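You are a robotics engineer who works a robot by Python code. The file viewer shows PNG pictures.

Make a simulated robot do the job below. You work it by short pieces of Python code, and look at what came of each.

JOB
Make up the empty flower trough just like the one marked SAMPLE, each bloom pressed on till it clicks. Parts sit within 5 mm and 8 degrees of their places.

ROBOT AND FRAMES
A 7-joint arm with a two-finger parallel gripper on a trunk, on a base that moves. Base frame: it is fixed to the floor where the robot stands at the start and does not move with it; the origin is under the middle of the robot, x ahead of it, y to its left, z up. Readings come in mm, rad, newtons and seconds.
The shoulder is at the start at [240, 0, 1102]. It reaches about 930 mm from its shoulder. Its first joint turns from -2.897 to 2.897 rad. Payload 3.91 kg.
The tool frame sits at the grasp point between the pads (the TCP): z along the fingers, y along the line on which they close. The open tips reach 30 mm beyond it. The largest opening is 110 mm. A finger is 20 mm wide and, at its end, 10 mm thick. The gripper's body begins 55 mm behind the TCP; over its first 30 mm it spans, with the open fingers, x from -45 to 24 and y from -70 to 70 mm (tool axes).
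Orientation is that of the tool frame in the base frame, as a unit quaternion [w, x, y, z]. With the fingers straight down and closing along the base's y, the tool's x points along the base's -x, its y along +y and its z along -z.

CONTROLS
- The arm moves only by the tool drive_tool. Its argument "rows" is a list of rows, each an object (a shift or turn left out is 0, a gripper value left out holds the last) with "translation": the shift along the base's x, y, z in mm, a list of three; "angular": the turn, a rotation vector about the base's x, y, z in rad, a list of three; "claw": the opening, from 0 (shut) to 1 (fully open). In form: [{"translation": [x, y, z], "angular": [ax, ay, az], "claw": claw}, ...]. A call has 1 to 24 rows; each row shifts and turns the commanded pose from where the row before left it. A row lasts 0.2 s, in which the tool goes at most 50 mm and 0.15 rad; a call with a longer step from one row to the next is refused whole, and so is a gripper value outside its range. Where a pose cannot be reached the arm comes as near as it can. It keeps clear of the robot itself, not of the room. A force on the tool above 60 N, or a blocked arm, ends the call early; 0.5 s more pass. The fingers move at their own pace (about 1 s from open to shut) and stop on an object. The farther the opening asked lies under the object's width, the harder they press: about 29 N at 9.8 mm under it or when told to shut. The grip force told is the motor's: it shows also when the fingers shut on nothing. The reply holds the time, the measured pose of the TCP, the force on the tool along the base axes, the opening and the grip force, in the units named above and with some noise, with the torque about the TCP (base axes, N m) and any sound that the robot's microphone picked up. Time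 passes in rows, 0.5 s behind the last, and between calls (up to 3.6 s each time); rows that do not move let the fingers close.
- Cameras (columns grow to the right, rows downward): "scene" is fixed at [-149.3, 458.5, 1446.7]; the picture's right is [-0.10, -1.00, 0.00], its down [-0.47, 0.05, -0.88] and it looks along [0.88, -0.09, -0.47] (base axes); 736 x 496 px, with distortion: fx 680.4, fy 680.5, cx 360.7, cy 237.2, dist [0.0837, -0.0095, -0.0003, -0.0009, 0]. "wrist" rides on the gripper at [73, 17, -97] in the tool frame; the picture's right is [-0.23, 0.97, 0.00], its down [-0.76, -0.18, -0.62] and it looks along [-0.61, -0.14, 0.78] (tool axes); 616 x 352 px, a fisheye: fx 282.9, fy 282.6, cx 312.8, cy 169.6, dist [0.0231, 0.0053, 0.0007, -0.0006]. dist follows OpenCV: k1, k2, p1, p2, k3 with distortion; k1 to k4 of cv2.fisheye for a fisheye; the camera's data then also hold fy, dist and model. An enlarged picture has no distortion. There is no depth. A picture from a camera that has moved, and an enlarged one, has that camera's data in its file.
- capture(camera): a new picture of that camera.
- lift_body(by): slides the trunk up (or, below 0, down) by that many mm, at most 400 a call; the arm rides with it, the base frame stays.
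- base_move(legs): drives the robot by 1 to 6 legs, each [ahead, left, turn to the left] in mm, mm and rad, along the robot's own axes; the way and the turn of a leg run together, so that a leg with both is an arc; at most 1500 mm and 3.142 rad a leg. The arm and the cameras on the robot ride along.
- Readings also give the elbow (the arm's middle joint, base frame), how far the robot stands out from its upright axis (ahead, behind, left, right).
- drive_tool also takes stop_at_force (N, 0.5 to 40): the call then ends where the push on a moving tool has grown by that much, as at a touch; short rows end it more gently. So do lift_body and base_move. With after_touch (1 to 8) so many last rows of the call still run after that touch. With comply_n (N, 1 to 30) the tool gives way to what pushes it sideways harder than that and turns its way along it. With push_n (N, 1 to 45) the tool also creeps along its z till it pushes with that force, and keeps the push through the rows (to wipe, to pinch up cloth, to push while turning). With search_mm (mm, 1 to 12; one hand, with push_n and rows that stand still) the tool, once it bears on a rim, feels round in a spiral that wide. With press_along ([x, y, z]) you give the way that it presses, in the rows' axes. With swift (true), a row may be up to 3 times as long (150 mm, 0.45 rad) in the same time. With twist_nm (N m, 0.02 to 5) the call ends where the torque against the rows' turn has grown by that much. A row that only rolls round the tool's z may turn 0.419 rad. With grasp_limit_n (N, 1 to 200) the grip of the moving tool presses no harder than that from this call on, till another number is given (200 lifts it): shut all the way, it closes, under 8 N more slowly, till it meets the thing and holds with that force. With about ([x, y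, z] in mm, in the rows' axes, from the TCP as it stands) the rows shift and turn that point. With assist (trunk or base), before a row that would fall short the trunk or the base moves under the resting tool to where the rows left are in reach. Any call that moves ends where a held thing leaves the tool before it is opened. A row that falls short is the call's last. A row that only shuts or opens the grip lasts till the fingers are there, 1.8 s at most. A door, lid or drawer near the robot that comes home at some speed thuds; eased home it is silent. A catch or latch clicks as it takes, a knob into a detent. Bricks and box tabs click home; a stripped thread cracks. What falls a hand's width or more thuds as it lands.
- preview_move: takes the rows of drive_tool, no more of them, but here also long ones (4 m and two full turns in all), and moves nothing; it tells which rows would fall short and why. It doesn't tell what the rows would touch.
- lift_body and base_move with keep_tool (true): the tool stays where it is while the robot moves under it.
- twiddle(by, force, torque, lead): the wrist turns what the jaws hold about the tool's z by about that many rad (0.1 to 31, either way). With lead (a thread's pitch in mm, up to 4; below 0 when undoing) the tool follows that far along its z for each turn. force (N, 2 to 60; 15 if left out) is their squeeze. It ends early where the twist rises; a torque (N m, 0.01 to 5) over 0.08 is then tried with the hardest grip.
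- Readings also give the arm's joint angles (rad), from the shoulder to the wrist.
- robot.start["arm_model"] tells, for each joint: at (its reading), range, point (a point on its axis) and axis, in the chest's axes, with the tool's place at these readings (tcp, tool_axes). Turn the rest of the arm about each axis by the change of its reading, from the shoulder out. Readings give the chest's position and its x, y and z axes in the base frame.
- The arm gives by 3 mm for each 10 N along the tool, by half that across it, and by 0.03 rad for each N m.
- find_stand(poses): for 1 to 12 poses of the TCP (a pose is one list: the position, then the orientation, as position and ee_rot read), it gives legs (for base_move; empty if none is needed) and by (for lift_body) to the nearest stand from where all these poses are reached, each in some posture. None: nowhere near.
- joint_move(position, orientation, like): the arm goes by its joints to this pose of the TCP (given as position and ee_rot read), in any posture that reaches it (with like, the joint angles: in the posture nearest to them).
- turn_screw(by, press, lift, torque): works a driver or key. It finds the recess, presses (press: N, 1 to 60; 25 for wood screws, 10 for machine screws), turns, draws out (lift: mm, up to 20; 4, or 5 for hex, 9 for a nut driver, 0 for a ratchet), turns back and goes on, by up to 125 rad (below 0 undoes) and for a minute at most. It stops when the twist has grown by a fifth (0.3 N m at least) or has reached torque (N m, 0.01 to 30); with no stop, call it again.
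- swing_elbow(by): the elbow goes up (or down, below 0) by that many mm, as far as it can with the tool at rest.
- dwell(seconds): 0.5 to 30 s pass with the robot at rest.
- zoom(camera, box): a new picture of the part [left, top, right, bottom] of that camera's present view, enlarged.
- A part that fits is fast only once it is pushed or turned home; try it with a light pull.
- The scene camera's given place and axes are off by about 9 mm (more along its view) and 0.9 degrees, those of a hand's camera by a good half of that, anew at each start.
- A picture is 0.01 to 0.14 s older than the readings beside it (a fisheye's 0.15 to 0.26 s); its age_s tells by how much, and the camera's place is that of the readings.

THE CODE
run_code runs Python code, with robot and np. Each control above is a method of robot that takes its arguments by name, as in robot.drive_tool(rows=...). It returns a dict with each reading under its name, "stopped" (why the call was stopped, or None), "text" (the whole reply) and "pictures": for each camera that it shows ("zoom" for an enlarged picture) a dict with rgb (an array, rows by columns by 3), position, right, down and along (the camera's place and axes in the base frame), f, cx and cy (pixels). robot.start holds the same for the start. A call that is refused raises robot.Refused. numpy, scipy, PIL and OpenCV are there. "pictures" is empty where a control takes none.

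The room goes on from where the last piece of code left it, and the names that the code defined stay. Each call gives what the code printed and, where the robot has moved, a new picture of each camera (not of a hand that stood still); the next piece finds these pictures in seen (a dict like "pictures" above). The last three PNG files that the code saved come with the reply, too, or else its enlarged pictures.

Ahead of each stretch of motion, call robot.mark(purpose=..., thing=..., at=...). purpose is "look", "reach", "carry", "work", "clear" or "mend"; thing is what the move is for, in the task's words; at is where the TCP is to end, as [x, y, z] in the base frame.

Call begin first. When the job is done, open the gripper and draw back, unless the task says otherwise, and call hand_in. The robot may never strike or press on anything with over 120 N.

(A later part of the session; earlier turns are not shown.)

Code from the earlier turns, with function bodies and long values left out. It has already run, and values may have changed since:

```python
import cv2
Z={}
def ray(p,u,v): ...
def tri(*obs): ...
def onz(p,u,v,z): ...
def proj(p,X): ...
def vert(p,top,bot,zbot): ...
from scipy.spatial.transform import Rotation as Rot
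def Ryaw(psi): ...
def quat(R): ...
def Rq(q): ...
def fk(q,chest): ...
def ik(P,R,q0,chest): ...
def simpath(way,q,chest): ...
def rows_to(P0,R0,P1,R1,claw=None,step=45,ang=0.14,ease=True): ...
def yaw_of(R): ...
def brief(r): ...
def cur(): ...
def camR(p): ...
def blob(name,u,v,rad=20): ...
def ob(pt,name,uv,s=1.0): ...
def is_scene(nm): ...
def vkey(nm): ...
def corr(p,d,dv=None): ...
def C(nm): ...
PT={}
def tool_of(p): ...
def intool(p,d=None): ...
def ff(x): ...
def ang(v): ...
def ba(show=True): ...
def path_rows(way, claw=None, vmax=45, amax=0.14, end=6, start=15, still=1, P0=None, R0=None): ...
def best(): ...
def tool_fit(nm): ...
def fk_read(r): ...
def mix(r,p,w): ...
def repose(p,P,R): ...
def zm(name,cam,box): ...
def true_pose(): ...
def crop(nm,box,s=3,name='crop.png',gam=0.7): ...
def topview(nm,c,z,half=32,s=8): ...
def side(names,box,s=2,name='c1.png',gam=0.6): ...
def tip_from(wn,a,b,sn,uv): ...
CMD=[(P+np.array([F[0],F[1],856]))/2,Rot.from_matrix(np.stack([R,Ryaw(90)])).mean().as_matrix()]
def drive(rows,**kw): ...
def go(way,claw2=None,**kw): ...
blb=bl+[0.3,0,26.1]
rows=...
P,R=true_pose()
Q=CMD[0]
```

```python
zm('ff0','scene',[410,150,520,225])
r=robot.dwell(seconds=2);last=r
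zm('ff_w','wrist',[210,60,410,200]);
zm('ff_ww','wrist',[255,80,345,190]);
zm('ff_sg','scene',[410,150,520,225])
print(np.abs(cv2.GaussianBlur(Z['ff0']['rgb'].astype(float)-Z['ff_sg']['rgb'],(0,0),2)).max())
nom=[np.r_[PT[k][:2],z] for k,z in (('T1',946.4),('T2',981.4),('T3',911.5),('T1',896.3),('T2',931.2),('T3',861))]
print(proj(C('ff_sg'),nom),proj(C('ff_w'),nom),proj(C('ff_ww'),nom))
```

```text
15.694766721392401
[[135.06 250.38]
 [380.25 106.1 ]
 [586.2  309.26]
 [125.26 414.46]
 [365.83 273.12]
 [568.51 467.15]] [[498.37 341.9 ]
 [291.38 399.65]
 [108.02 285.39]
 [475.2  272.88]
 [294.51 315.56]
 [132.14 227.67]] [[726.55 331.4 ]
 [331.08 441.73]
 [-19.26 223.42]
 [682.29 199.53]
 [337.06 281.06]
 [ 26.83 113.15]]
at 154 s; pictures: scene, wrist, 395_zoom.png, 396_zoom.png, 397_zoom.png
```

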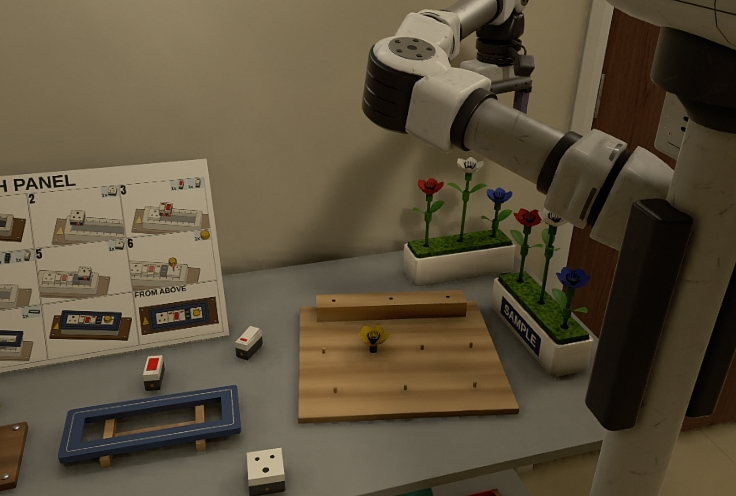

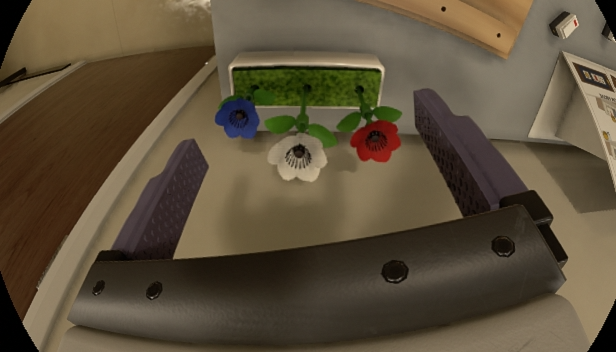

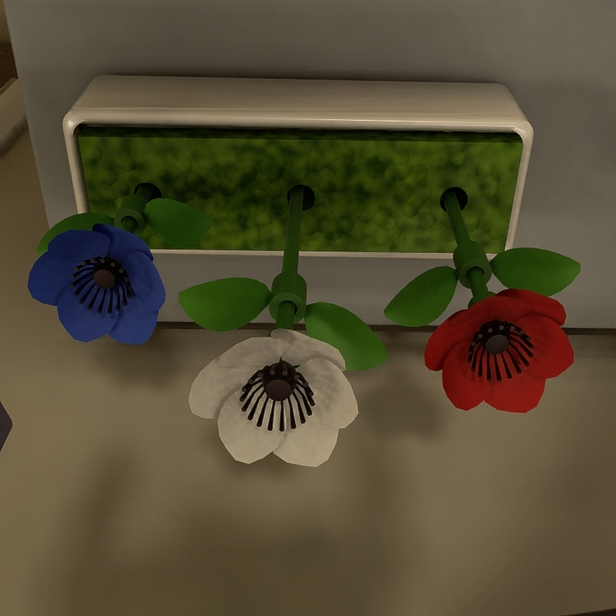

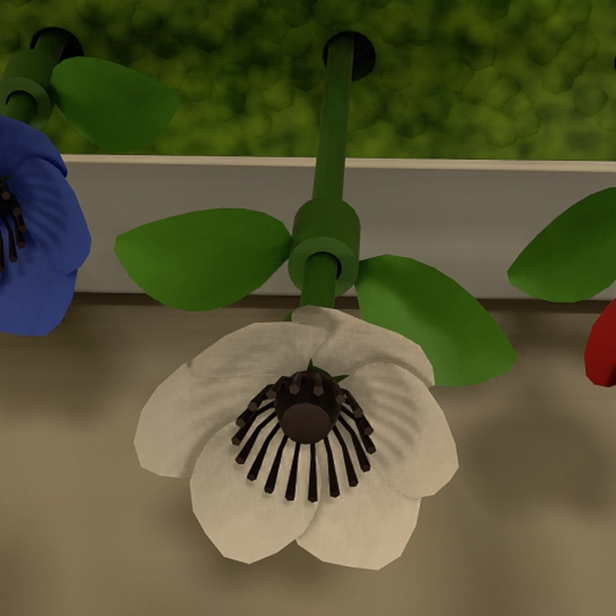

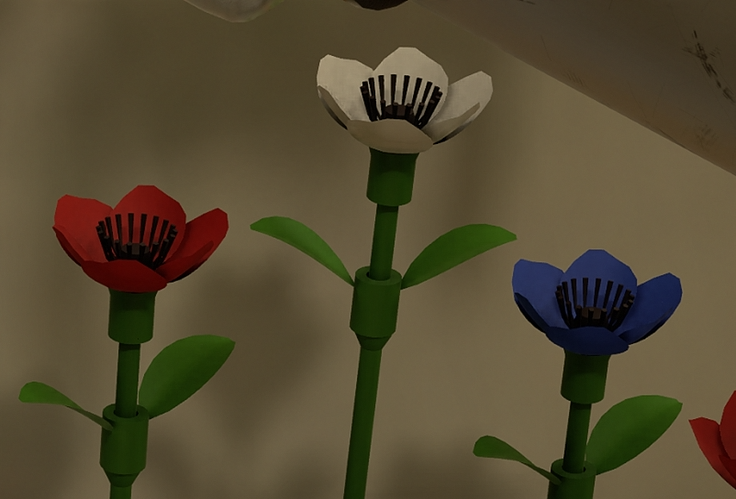

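```python
for nm,w,wuv,suv,N in [('red','ff_w',(497,343),(136,248),nom[0]),('white','ff_ww',(306,423),(400,111),nom[1]),('blue','ff_w',(105,278),(593,313),nom[2]),('red leaf','ff_w',(474,272),(126,413),nom[3]),('white leaf','ff_ww',(323,267),(378,275),nom[4])]:
    X,e=tri((C(w),*wuv),(C('ff_sg'),*suv));print(nm,X,e,X-N,np.linalg.norm(X-N),onz(C(w),*wuv,N[2])-N)
for nm,a,b,z in [('red',(385,316),(580,267),910.3),('white',(179,297),(388,356),945.3),('blue',(38,252),(209,228),875.3)]:
    print(nm,ang(onz(C('ff_w'),*b,z)-onz(C('ff_w'),*a,z)))
print([onz(C('ff_w'),*uv,825.7)-PT[k] for uv,k in (((454,200),'N1'),((301,197),'N2'))])
```

```text
red [962.03 220.88 946.88] [0.11, 0.11] [ 0.32 -0.39  0.48] 0.693386807189341 [ 0.51 -0.31  0.  ]
white [971.72 147.89 980.99] [0.21, 0.21] [-2.67 -4.72 -0.41] 5.432567952401309 [-2.83 -4.57  0.  ]
blue [984.19  82.76 911.64] [0.03, 0.03] [-2.94 -1.17  0.14] 3.1667506822425042 [-2.87 -1.22  0.  ]
red leaf [961.46 220.86 896.67] [0.31, 0.31] [-0.26 -0.41  0.37] 0.6100052716104305 [-0.27 -0.58  0.  ]
white leaf [971.85 149.62 931.6 ] [0.16, 0.16] [-2.54 -2.98  0.4 ] 3.9359774897256683 [-2.4  -3.09  0.  ]
red 117.9278733366779
white 83.33920265120267
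blue 110.0118975576223
[array([-0.17,  0.04, -0.05]), array([-0.66, -0.35,  0.05])]
at 154 s; pictures: none, as the robot has not moved
```

```python
robot.mark(purpose='mend',thing='white bloom',at=[974.7,153,993.5])
lean=np.array([2.9,5.0,-206.]);lean/=np.linalg.norm(lean)
Rl=Rot.from_rotvec(np.cross([0,0,-1],lean)*0.8).as_matrix()@Ryaw(40)
r=go([([971,147,1075],Rl,22),([971.6,147.9,993.5],Rl)],claw=0.62,end=4,start=12,vmax=35,still=0)
r=drive([{'claw':0.0}],grasp_limit_n=8)
P,R=true_pose();print(P)
zm('gg_w','wrist',[220,40,380,225]);zm('gg_sg','scene',[420,160,505,250]);
```

```text
t 155.7 P [971.1, 148.5, 994.3] yaw 40.2 z [0.015, 0.023, -1.0] F [-0.3, 0.3, -0.6] T [0.0, 0.01, -0.02] open 70.0 g 0.1 elbow [644.2, 301.1, 1197.7] stopped None ["joints allow a turn about the tool's z of: [1.047, -4.887]"]
   true [972.07 148.46 993.12] yaw 40.3 [13.01 20.81] err [ 0.47  0.56 -0.38] rows 8
t 157.4 P [971.6, 147.6, 992.4] yaw 40.2 z [0.014, 0.02, -1.0] F [0.5, 0.2, -0.1] T [-0.01, 0.03, 0.01] open 49.0 g 6.8 elbow [644.2, 301.1, 1197.7] stopped None ['mean force: [-0.14, -0.15, 0.04]', "joints allow a turn about the tool's z of: [1.047, -4.887]"]
[971.5  148.03 992.58]
at 157 s; pictures: scene, wrist, 405_zoom.png, 406_zoom.png
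```

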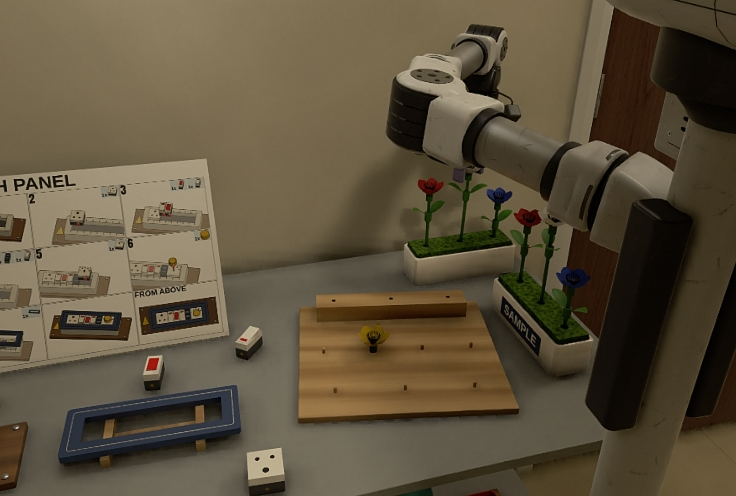

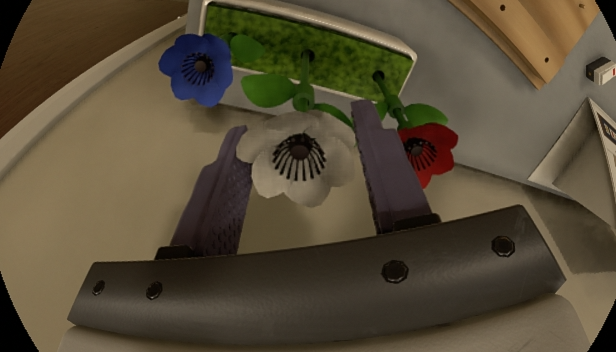

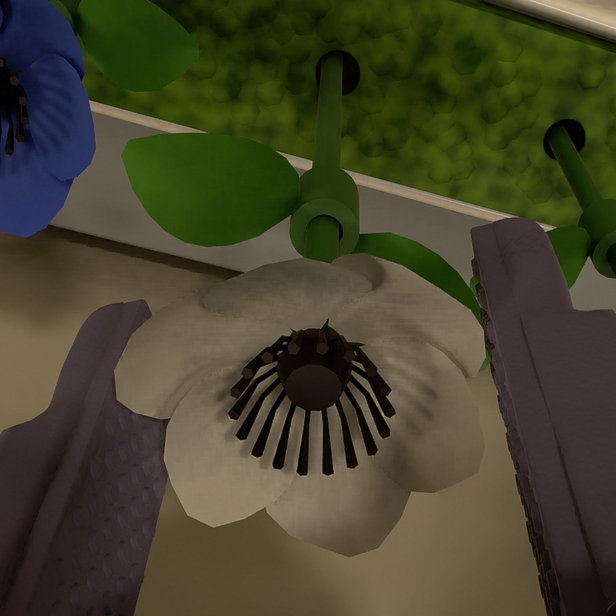

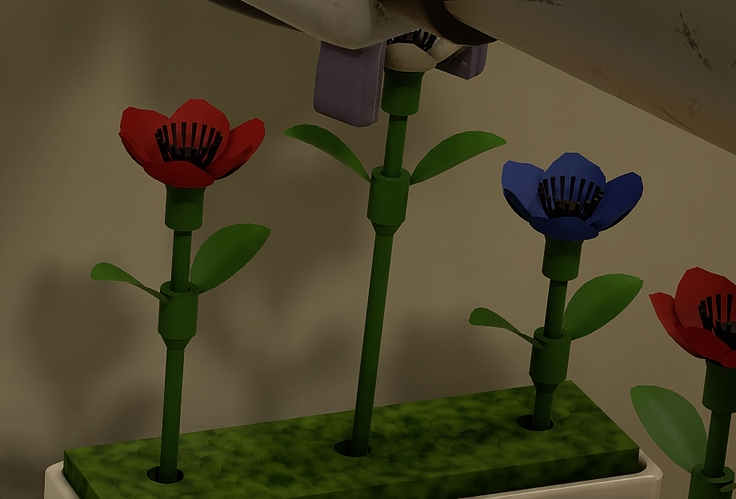

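```python
D0=onz(C('gg_w'),313,387,981.2);print(D0);bl=onz(intool(Z['gg_w']),313,387,P[2]-981.2)
d=np.array([974.7,153.0,0])-np.r_[D0[:2],0];w=np.cross([0,0,1],d)/215;print(d,w)
r=drive([{'translation':(d*f).tolist(),'angular':(w*f).tolist()} for f in (0.55,0.45)]+[{},{}])
zm('hh_w','wrist',[220,40,380,225]);zm('hh_sg','scene',[420,160,505,250]);
P,R=tool_of(Z['hh_w']);print(P+R@bl,proj(C('hh_w'),[PT['N2'],PT['N1']]),proj(C('hh_sg'),[np.r_[PT['T2'][:2],z] for z in (825.7,931.3,955.3)]))
```

```text
[971.91 147.89 981.2 ]
[2.79 5.11 0.  ] [-0.02  0.01  0.  ]
t 158.3 P [974.6, 153.1, 993.4] yaw 40.2 z [0.001, -0.008, -1.0] F [0.5, 1.0, -0.3] T [-0.01, 0.02, 0.0] open 49.0 g 7.2 elbow [645.5, 297.8, 1193.9] stopped None ['mean force: [0.28, 0.11, 0.13]', "joints allow a turn about the tool's z of: [1.047, -5.236]"]
[975.52 153.   981.79] [[337.12  66.55]
 [565.46 135.13]] [[355.85 448.4 ]
 [379.71 171.9 ]
 [385.4  105.99]]
at 158 s; pictures: scene, wrist, 410_zoom.png, 411_zoom.png
```

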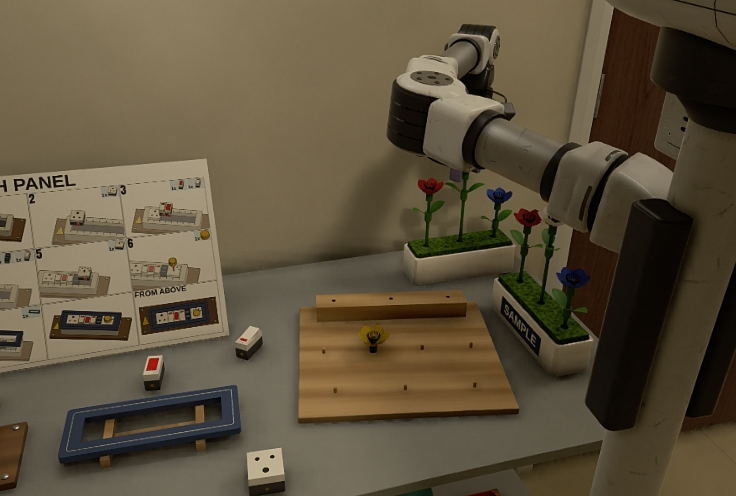

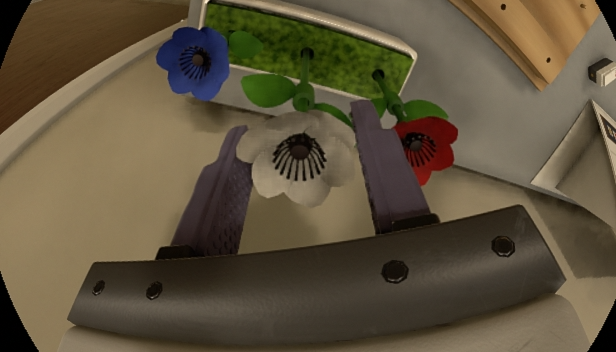

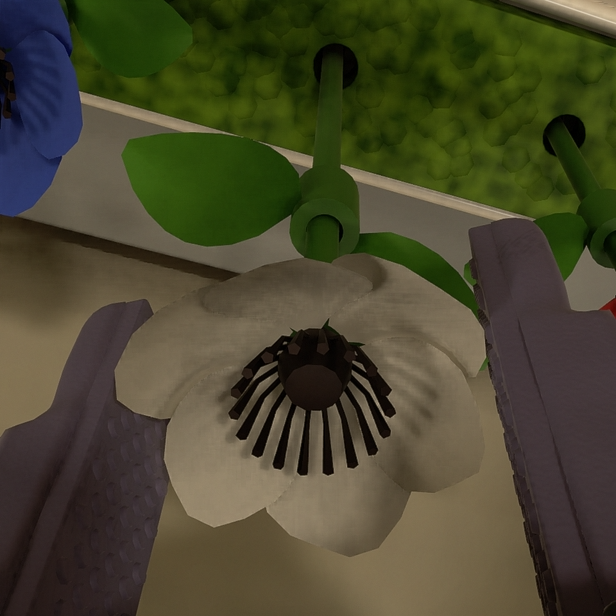

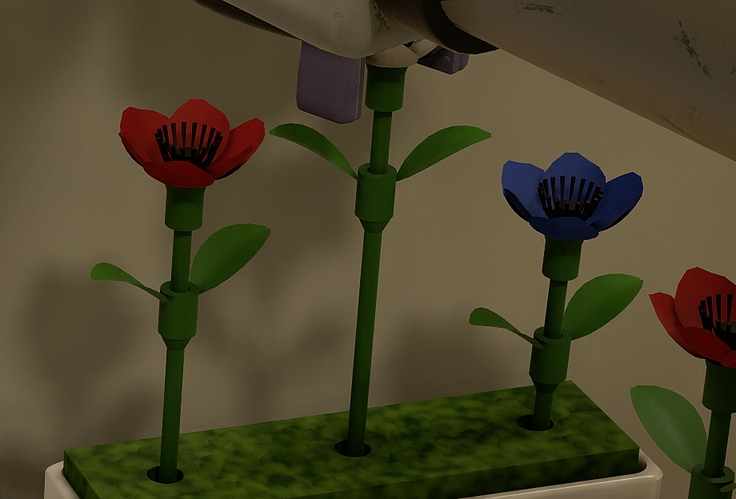

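```python
robot.mark(purpose='clear',thing='white bloom',at=[900,140,1090])
r=drive([{'claw':0.62},{},{},{},{},{}])
zm('ii_w','wrist',[220,40,380,225]);zm('ii_sg','scene',[420,160,505,250]);
```

```text
t 160.1 P [974.7, 153.0, 993.4] yaw 40.2 z [0.001, -0.008, -1.0] F [0.2, -0.3, -0.1] T [0.01, -0.01, -0.01] open 67.5 g 0.1 elbow [645.5, 297.8, 1193.9] stopped None ['mean force: [-0.2, -0.05, 0.01]', "joints allow a turn about the tool's z of: [1.047, -5.236]"]
at 160 s; pictures: scene, wrist, 415_zoom.png, 416_zoom.png
```

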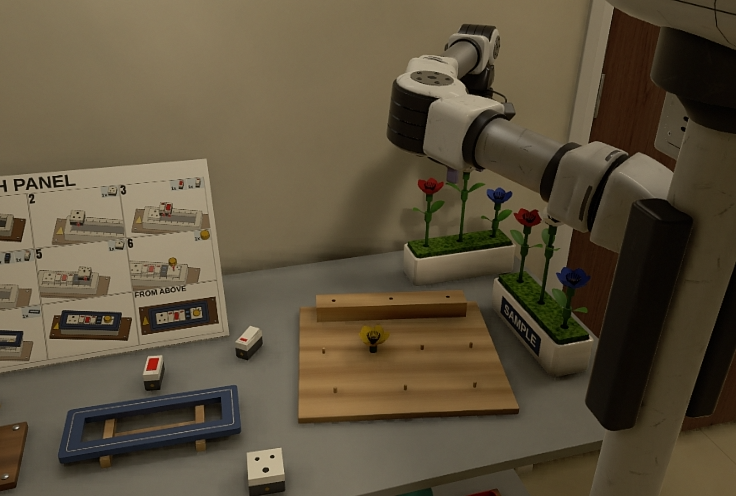

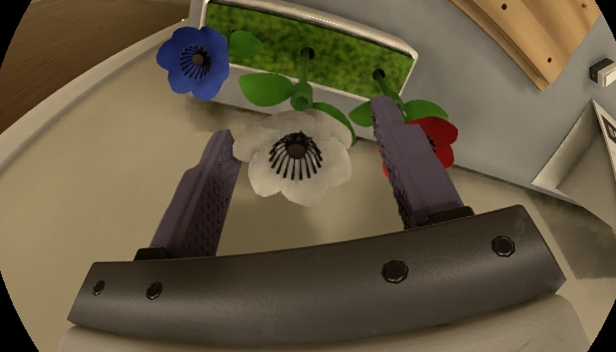

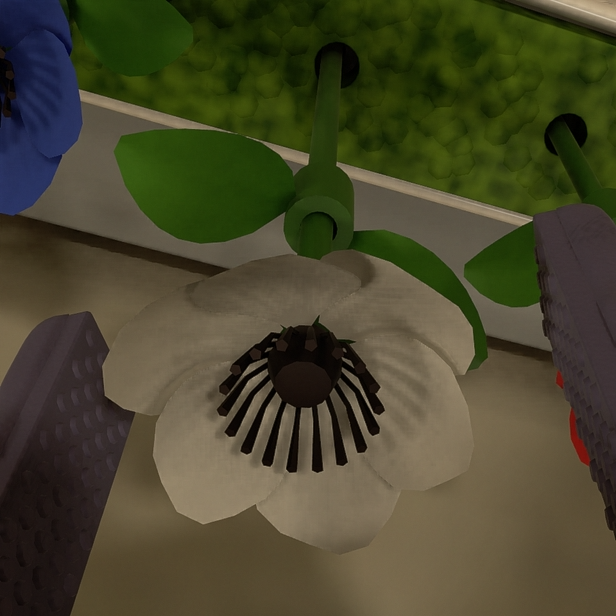

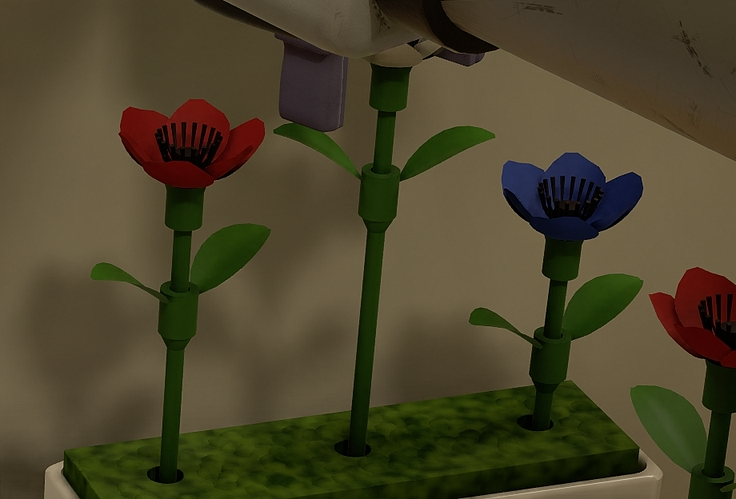

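```python
print(onz(C('ii_w'),303,384,981.2))
def track(nm,ref='ii_w',c=(303,384)):
    t=Z[ref]['rgb'][c[1]-70:c[1]+90,c[0]-85:c[0]+85];m=cv2.matchTemplate(Z[nm]['rgb'],t,cv2.TM_CCOEFF_NORMED);_,v,_,l=cv2.minMaxLoc(m);uv=(l[0]+85,l[1]+70);return uv,round(v,2),onz(C(nm),*uv,981.2)
for i in range(2):
    last=robot.dwell(seconds=1.5);zm('jj_w','wrist',[220,40,380,225]);print(track('jj_w'))
```

```text
[976.08 151.64 981.2 ]
((303, 384), 1.0, array([976.08, 151.64, 981.2 ]))
((303, 384), 1.0, array([976.08, 151.64, 981.2 ]))
at 163 s; pictures: scene, wrist, 419_zoom.png, 421_zoom.png
```

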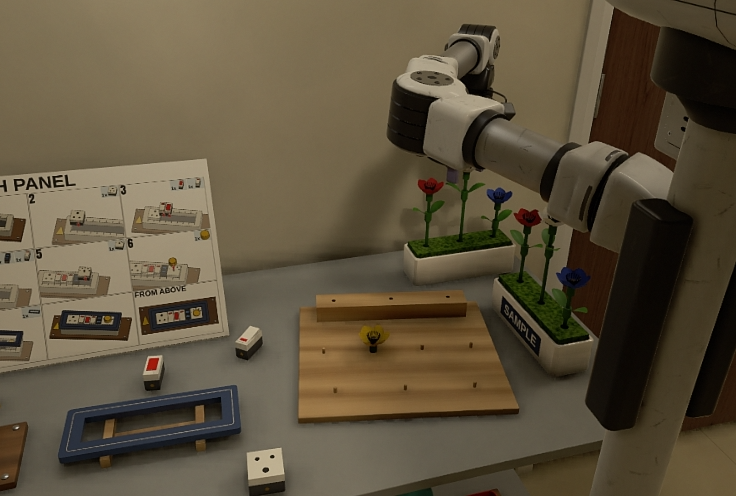

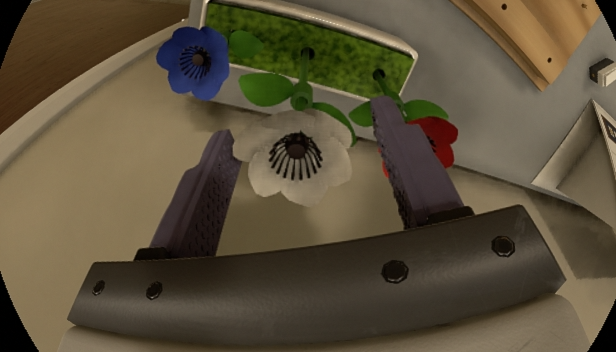

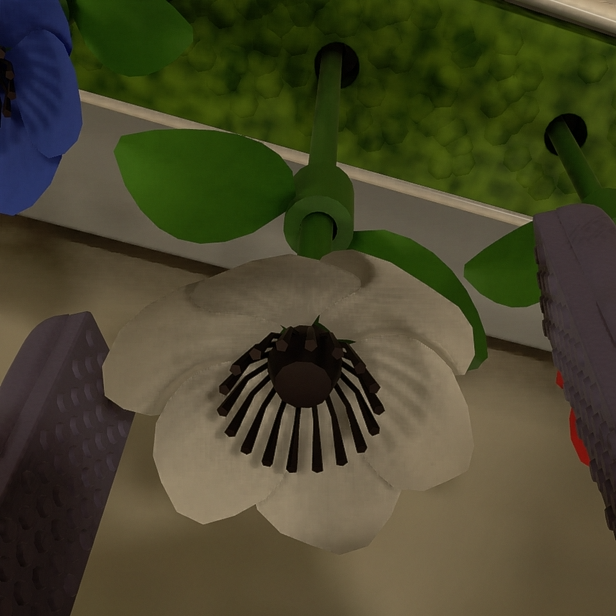

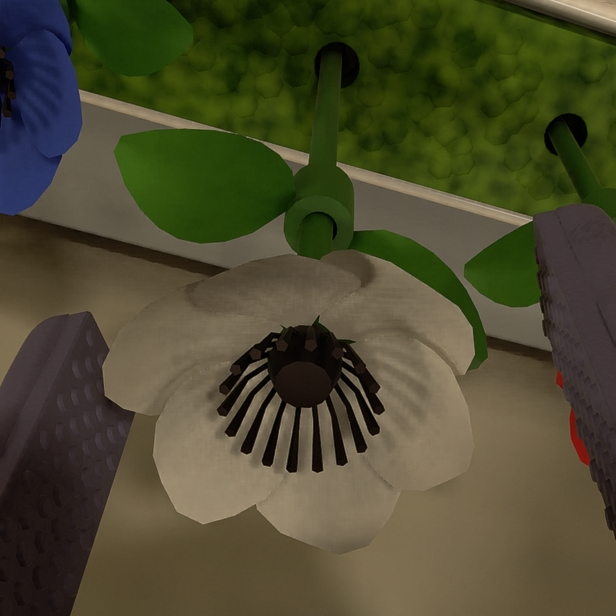

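```python
Q=CMD[0]
r=go([([Q[0]+0.5,Q[1]-0.5,1075],Ryaw(40),22),([900,140,1090],Ryaw(25))],claw=0.62,claw2=(4,1.0),end=3,start=12,vmax=35,still=2)
zm('kk_w','wrist',[210,60,410,200]);
zm('kk_sg','scene',[410,150,520,225]);
zm('kk_all','scene',[280,150,620,430]);
print(proj(C('kk_sg'),nom),proj(C('kk_w'),nom))
```

```text
t 165.4 P [898.7, 140.5, 1091.1] yaw 25.1 z [0.001, -0.006, -1.0] F [0.8, 0.2, 0.8] T [0.01, -0.03, 0.03] open 109.8 g 0.0 elbow [596.4, 336.5, 1244.6] stopped None ['mean force: [-0.52, 0.05, 0.49]', "joints allow a turn about the tool's z of: [0.873, -5.061]"]
   true [ 898.73  139.48 1091.38] yaw 25.1 [ 1.91 -5.25] err [-1.27 -0.52  1.38] rows 11
[[135.06 250.38]
 [380.25 106.1 ]
 [586.2  309.26]
 [125.26 414.46]
 [365.83 273.12]
 [568.51 467.15]] [[497.41 346.95]
 [291.93 403.54]
 [110.63 289.14]
 [474.9  278.11]
 [295.42 319.92]
 [134.69 231.7 ]]
at 165 s; pictures: scene, wrist, 426_zoom.png, 427_zoom.png, 428_zoom.png
```

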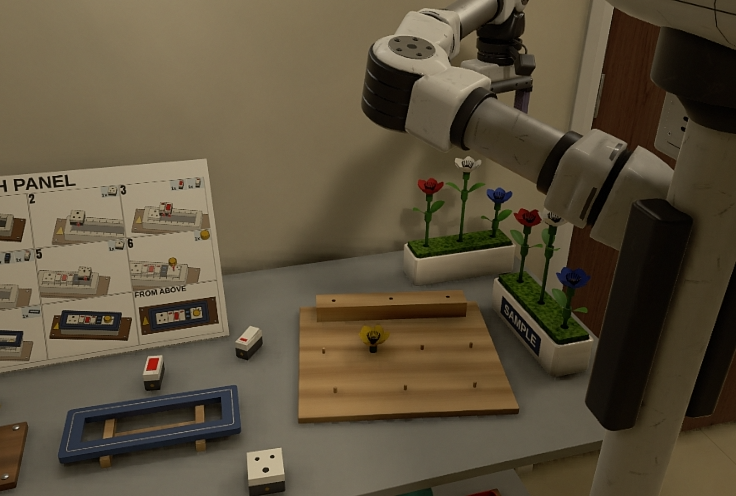

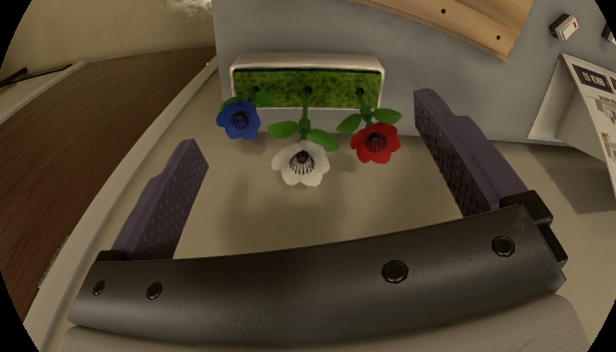

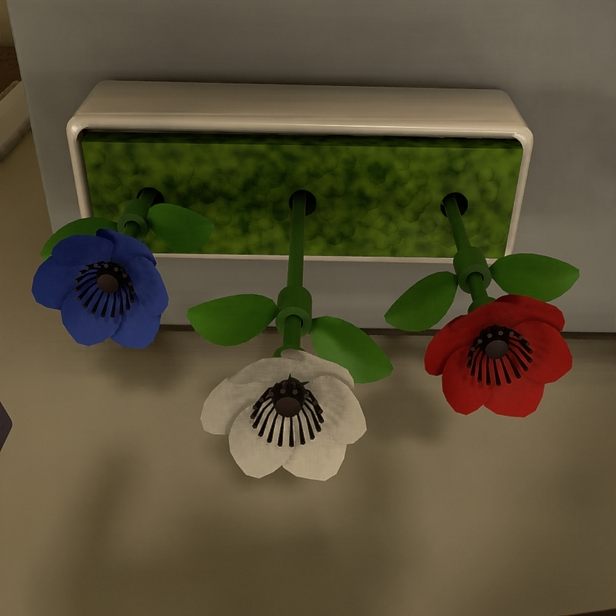

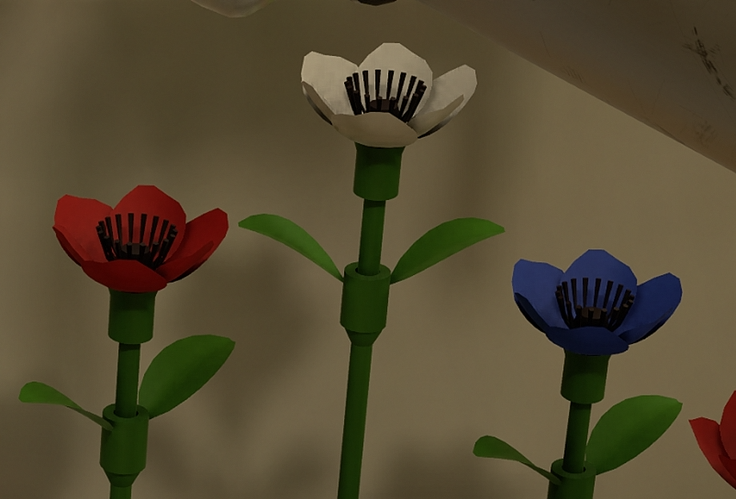

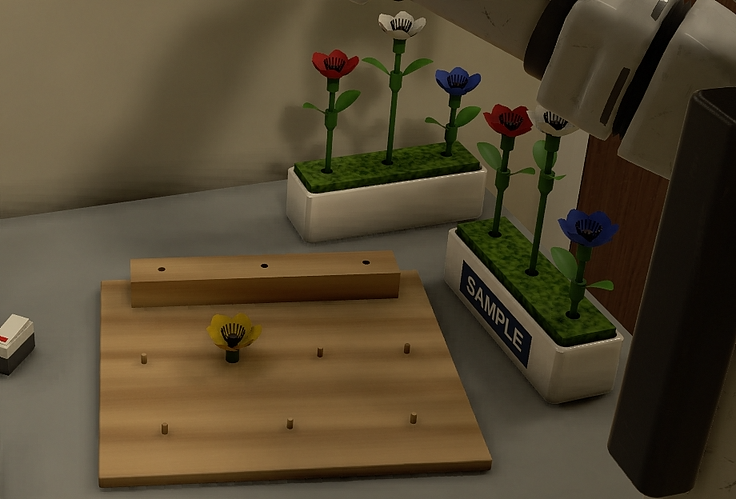

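```python
for nm,wuv,suv,N in [('red',(497,348),(136,248),nom[0]),('white',(288,406),(384,106),nom[1]),('blue',(107,283),(593,313),nom[2])]:
    X,e=tri((C('kk_w'),*wuv),(C('kk_sg'),*suv));print(nm,X-N,np.linalg.norm(X-N).round(1))
for nm,a,b,z,t in [('red',(385,321),(578,272),910.3,115.4),('white',(188,313),(392,370),945.3,81),('blue',(41,256),(213,232),875.3,110.8)]:
    print(nm,round(ang(onz(C('kk_w'),*b,z)-onz(C('kk_w'),*a,z))-t,1))
```

```text
red [ 0.06 -0.24  0.67] 0.7
white [ 1.33 -1.18 -0.43] 1.8
blue [-2.17 -1.45 -0.23] 2.6
red 3.0
white 2.6
blue -0.6
at 165 s; pictures: none, as the robot has not moved
```

Request:
hand_in()

```text
Handed in.
```

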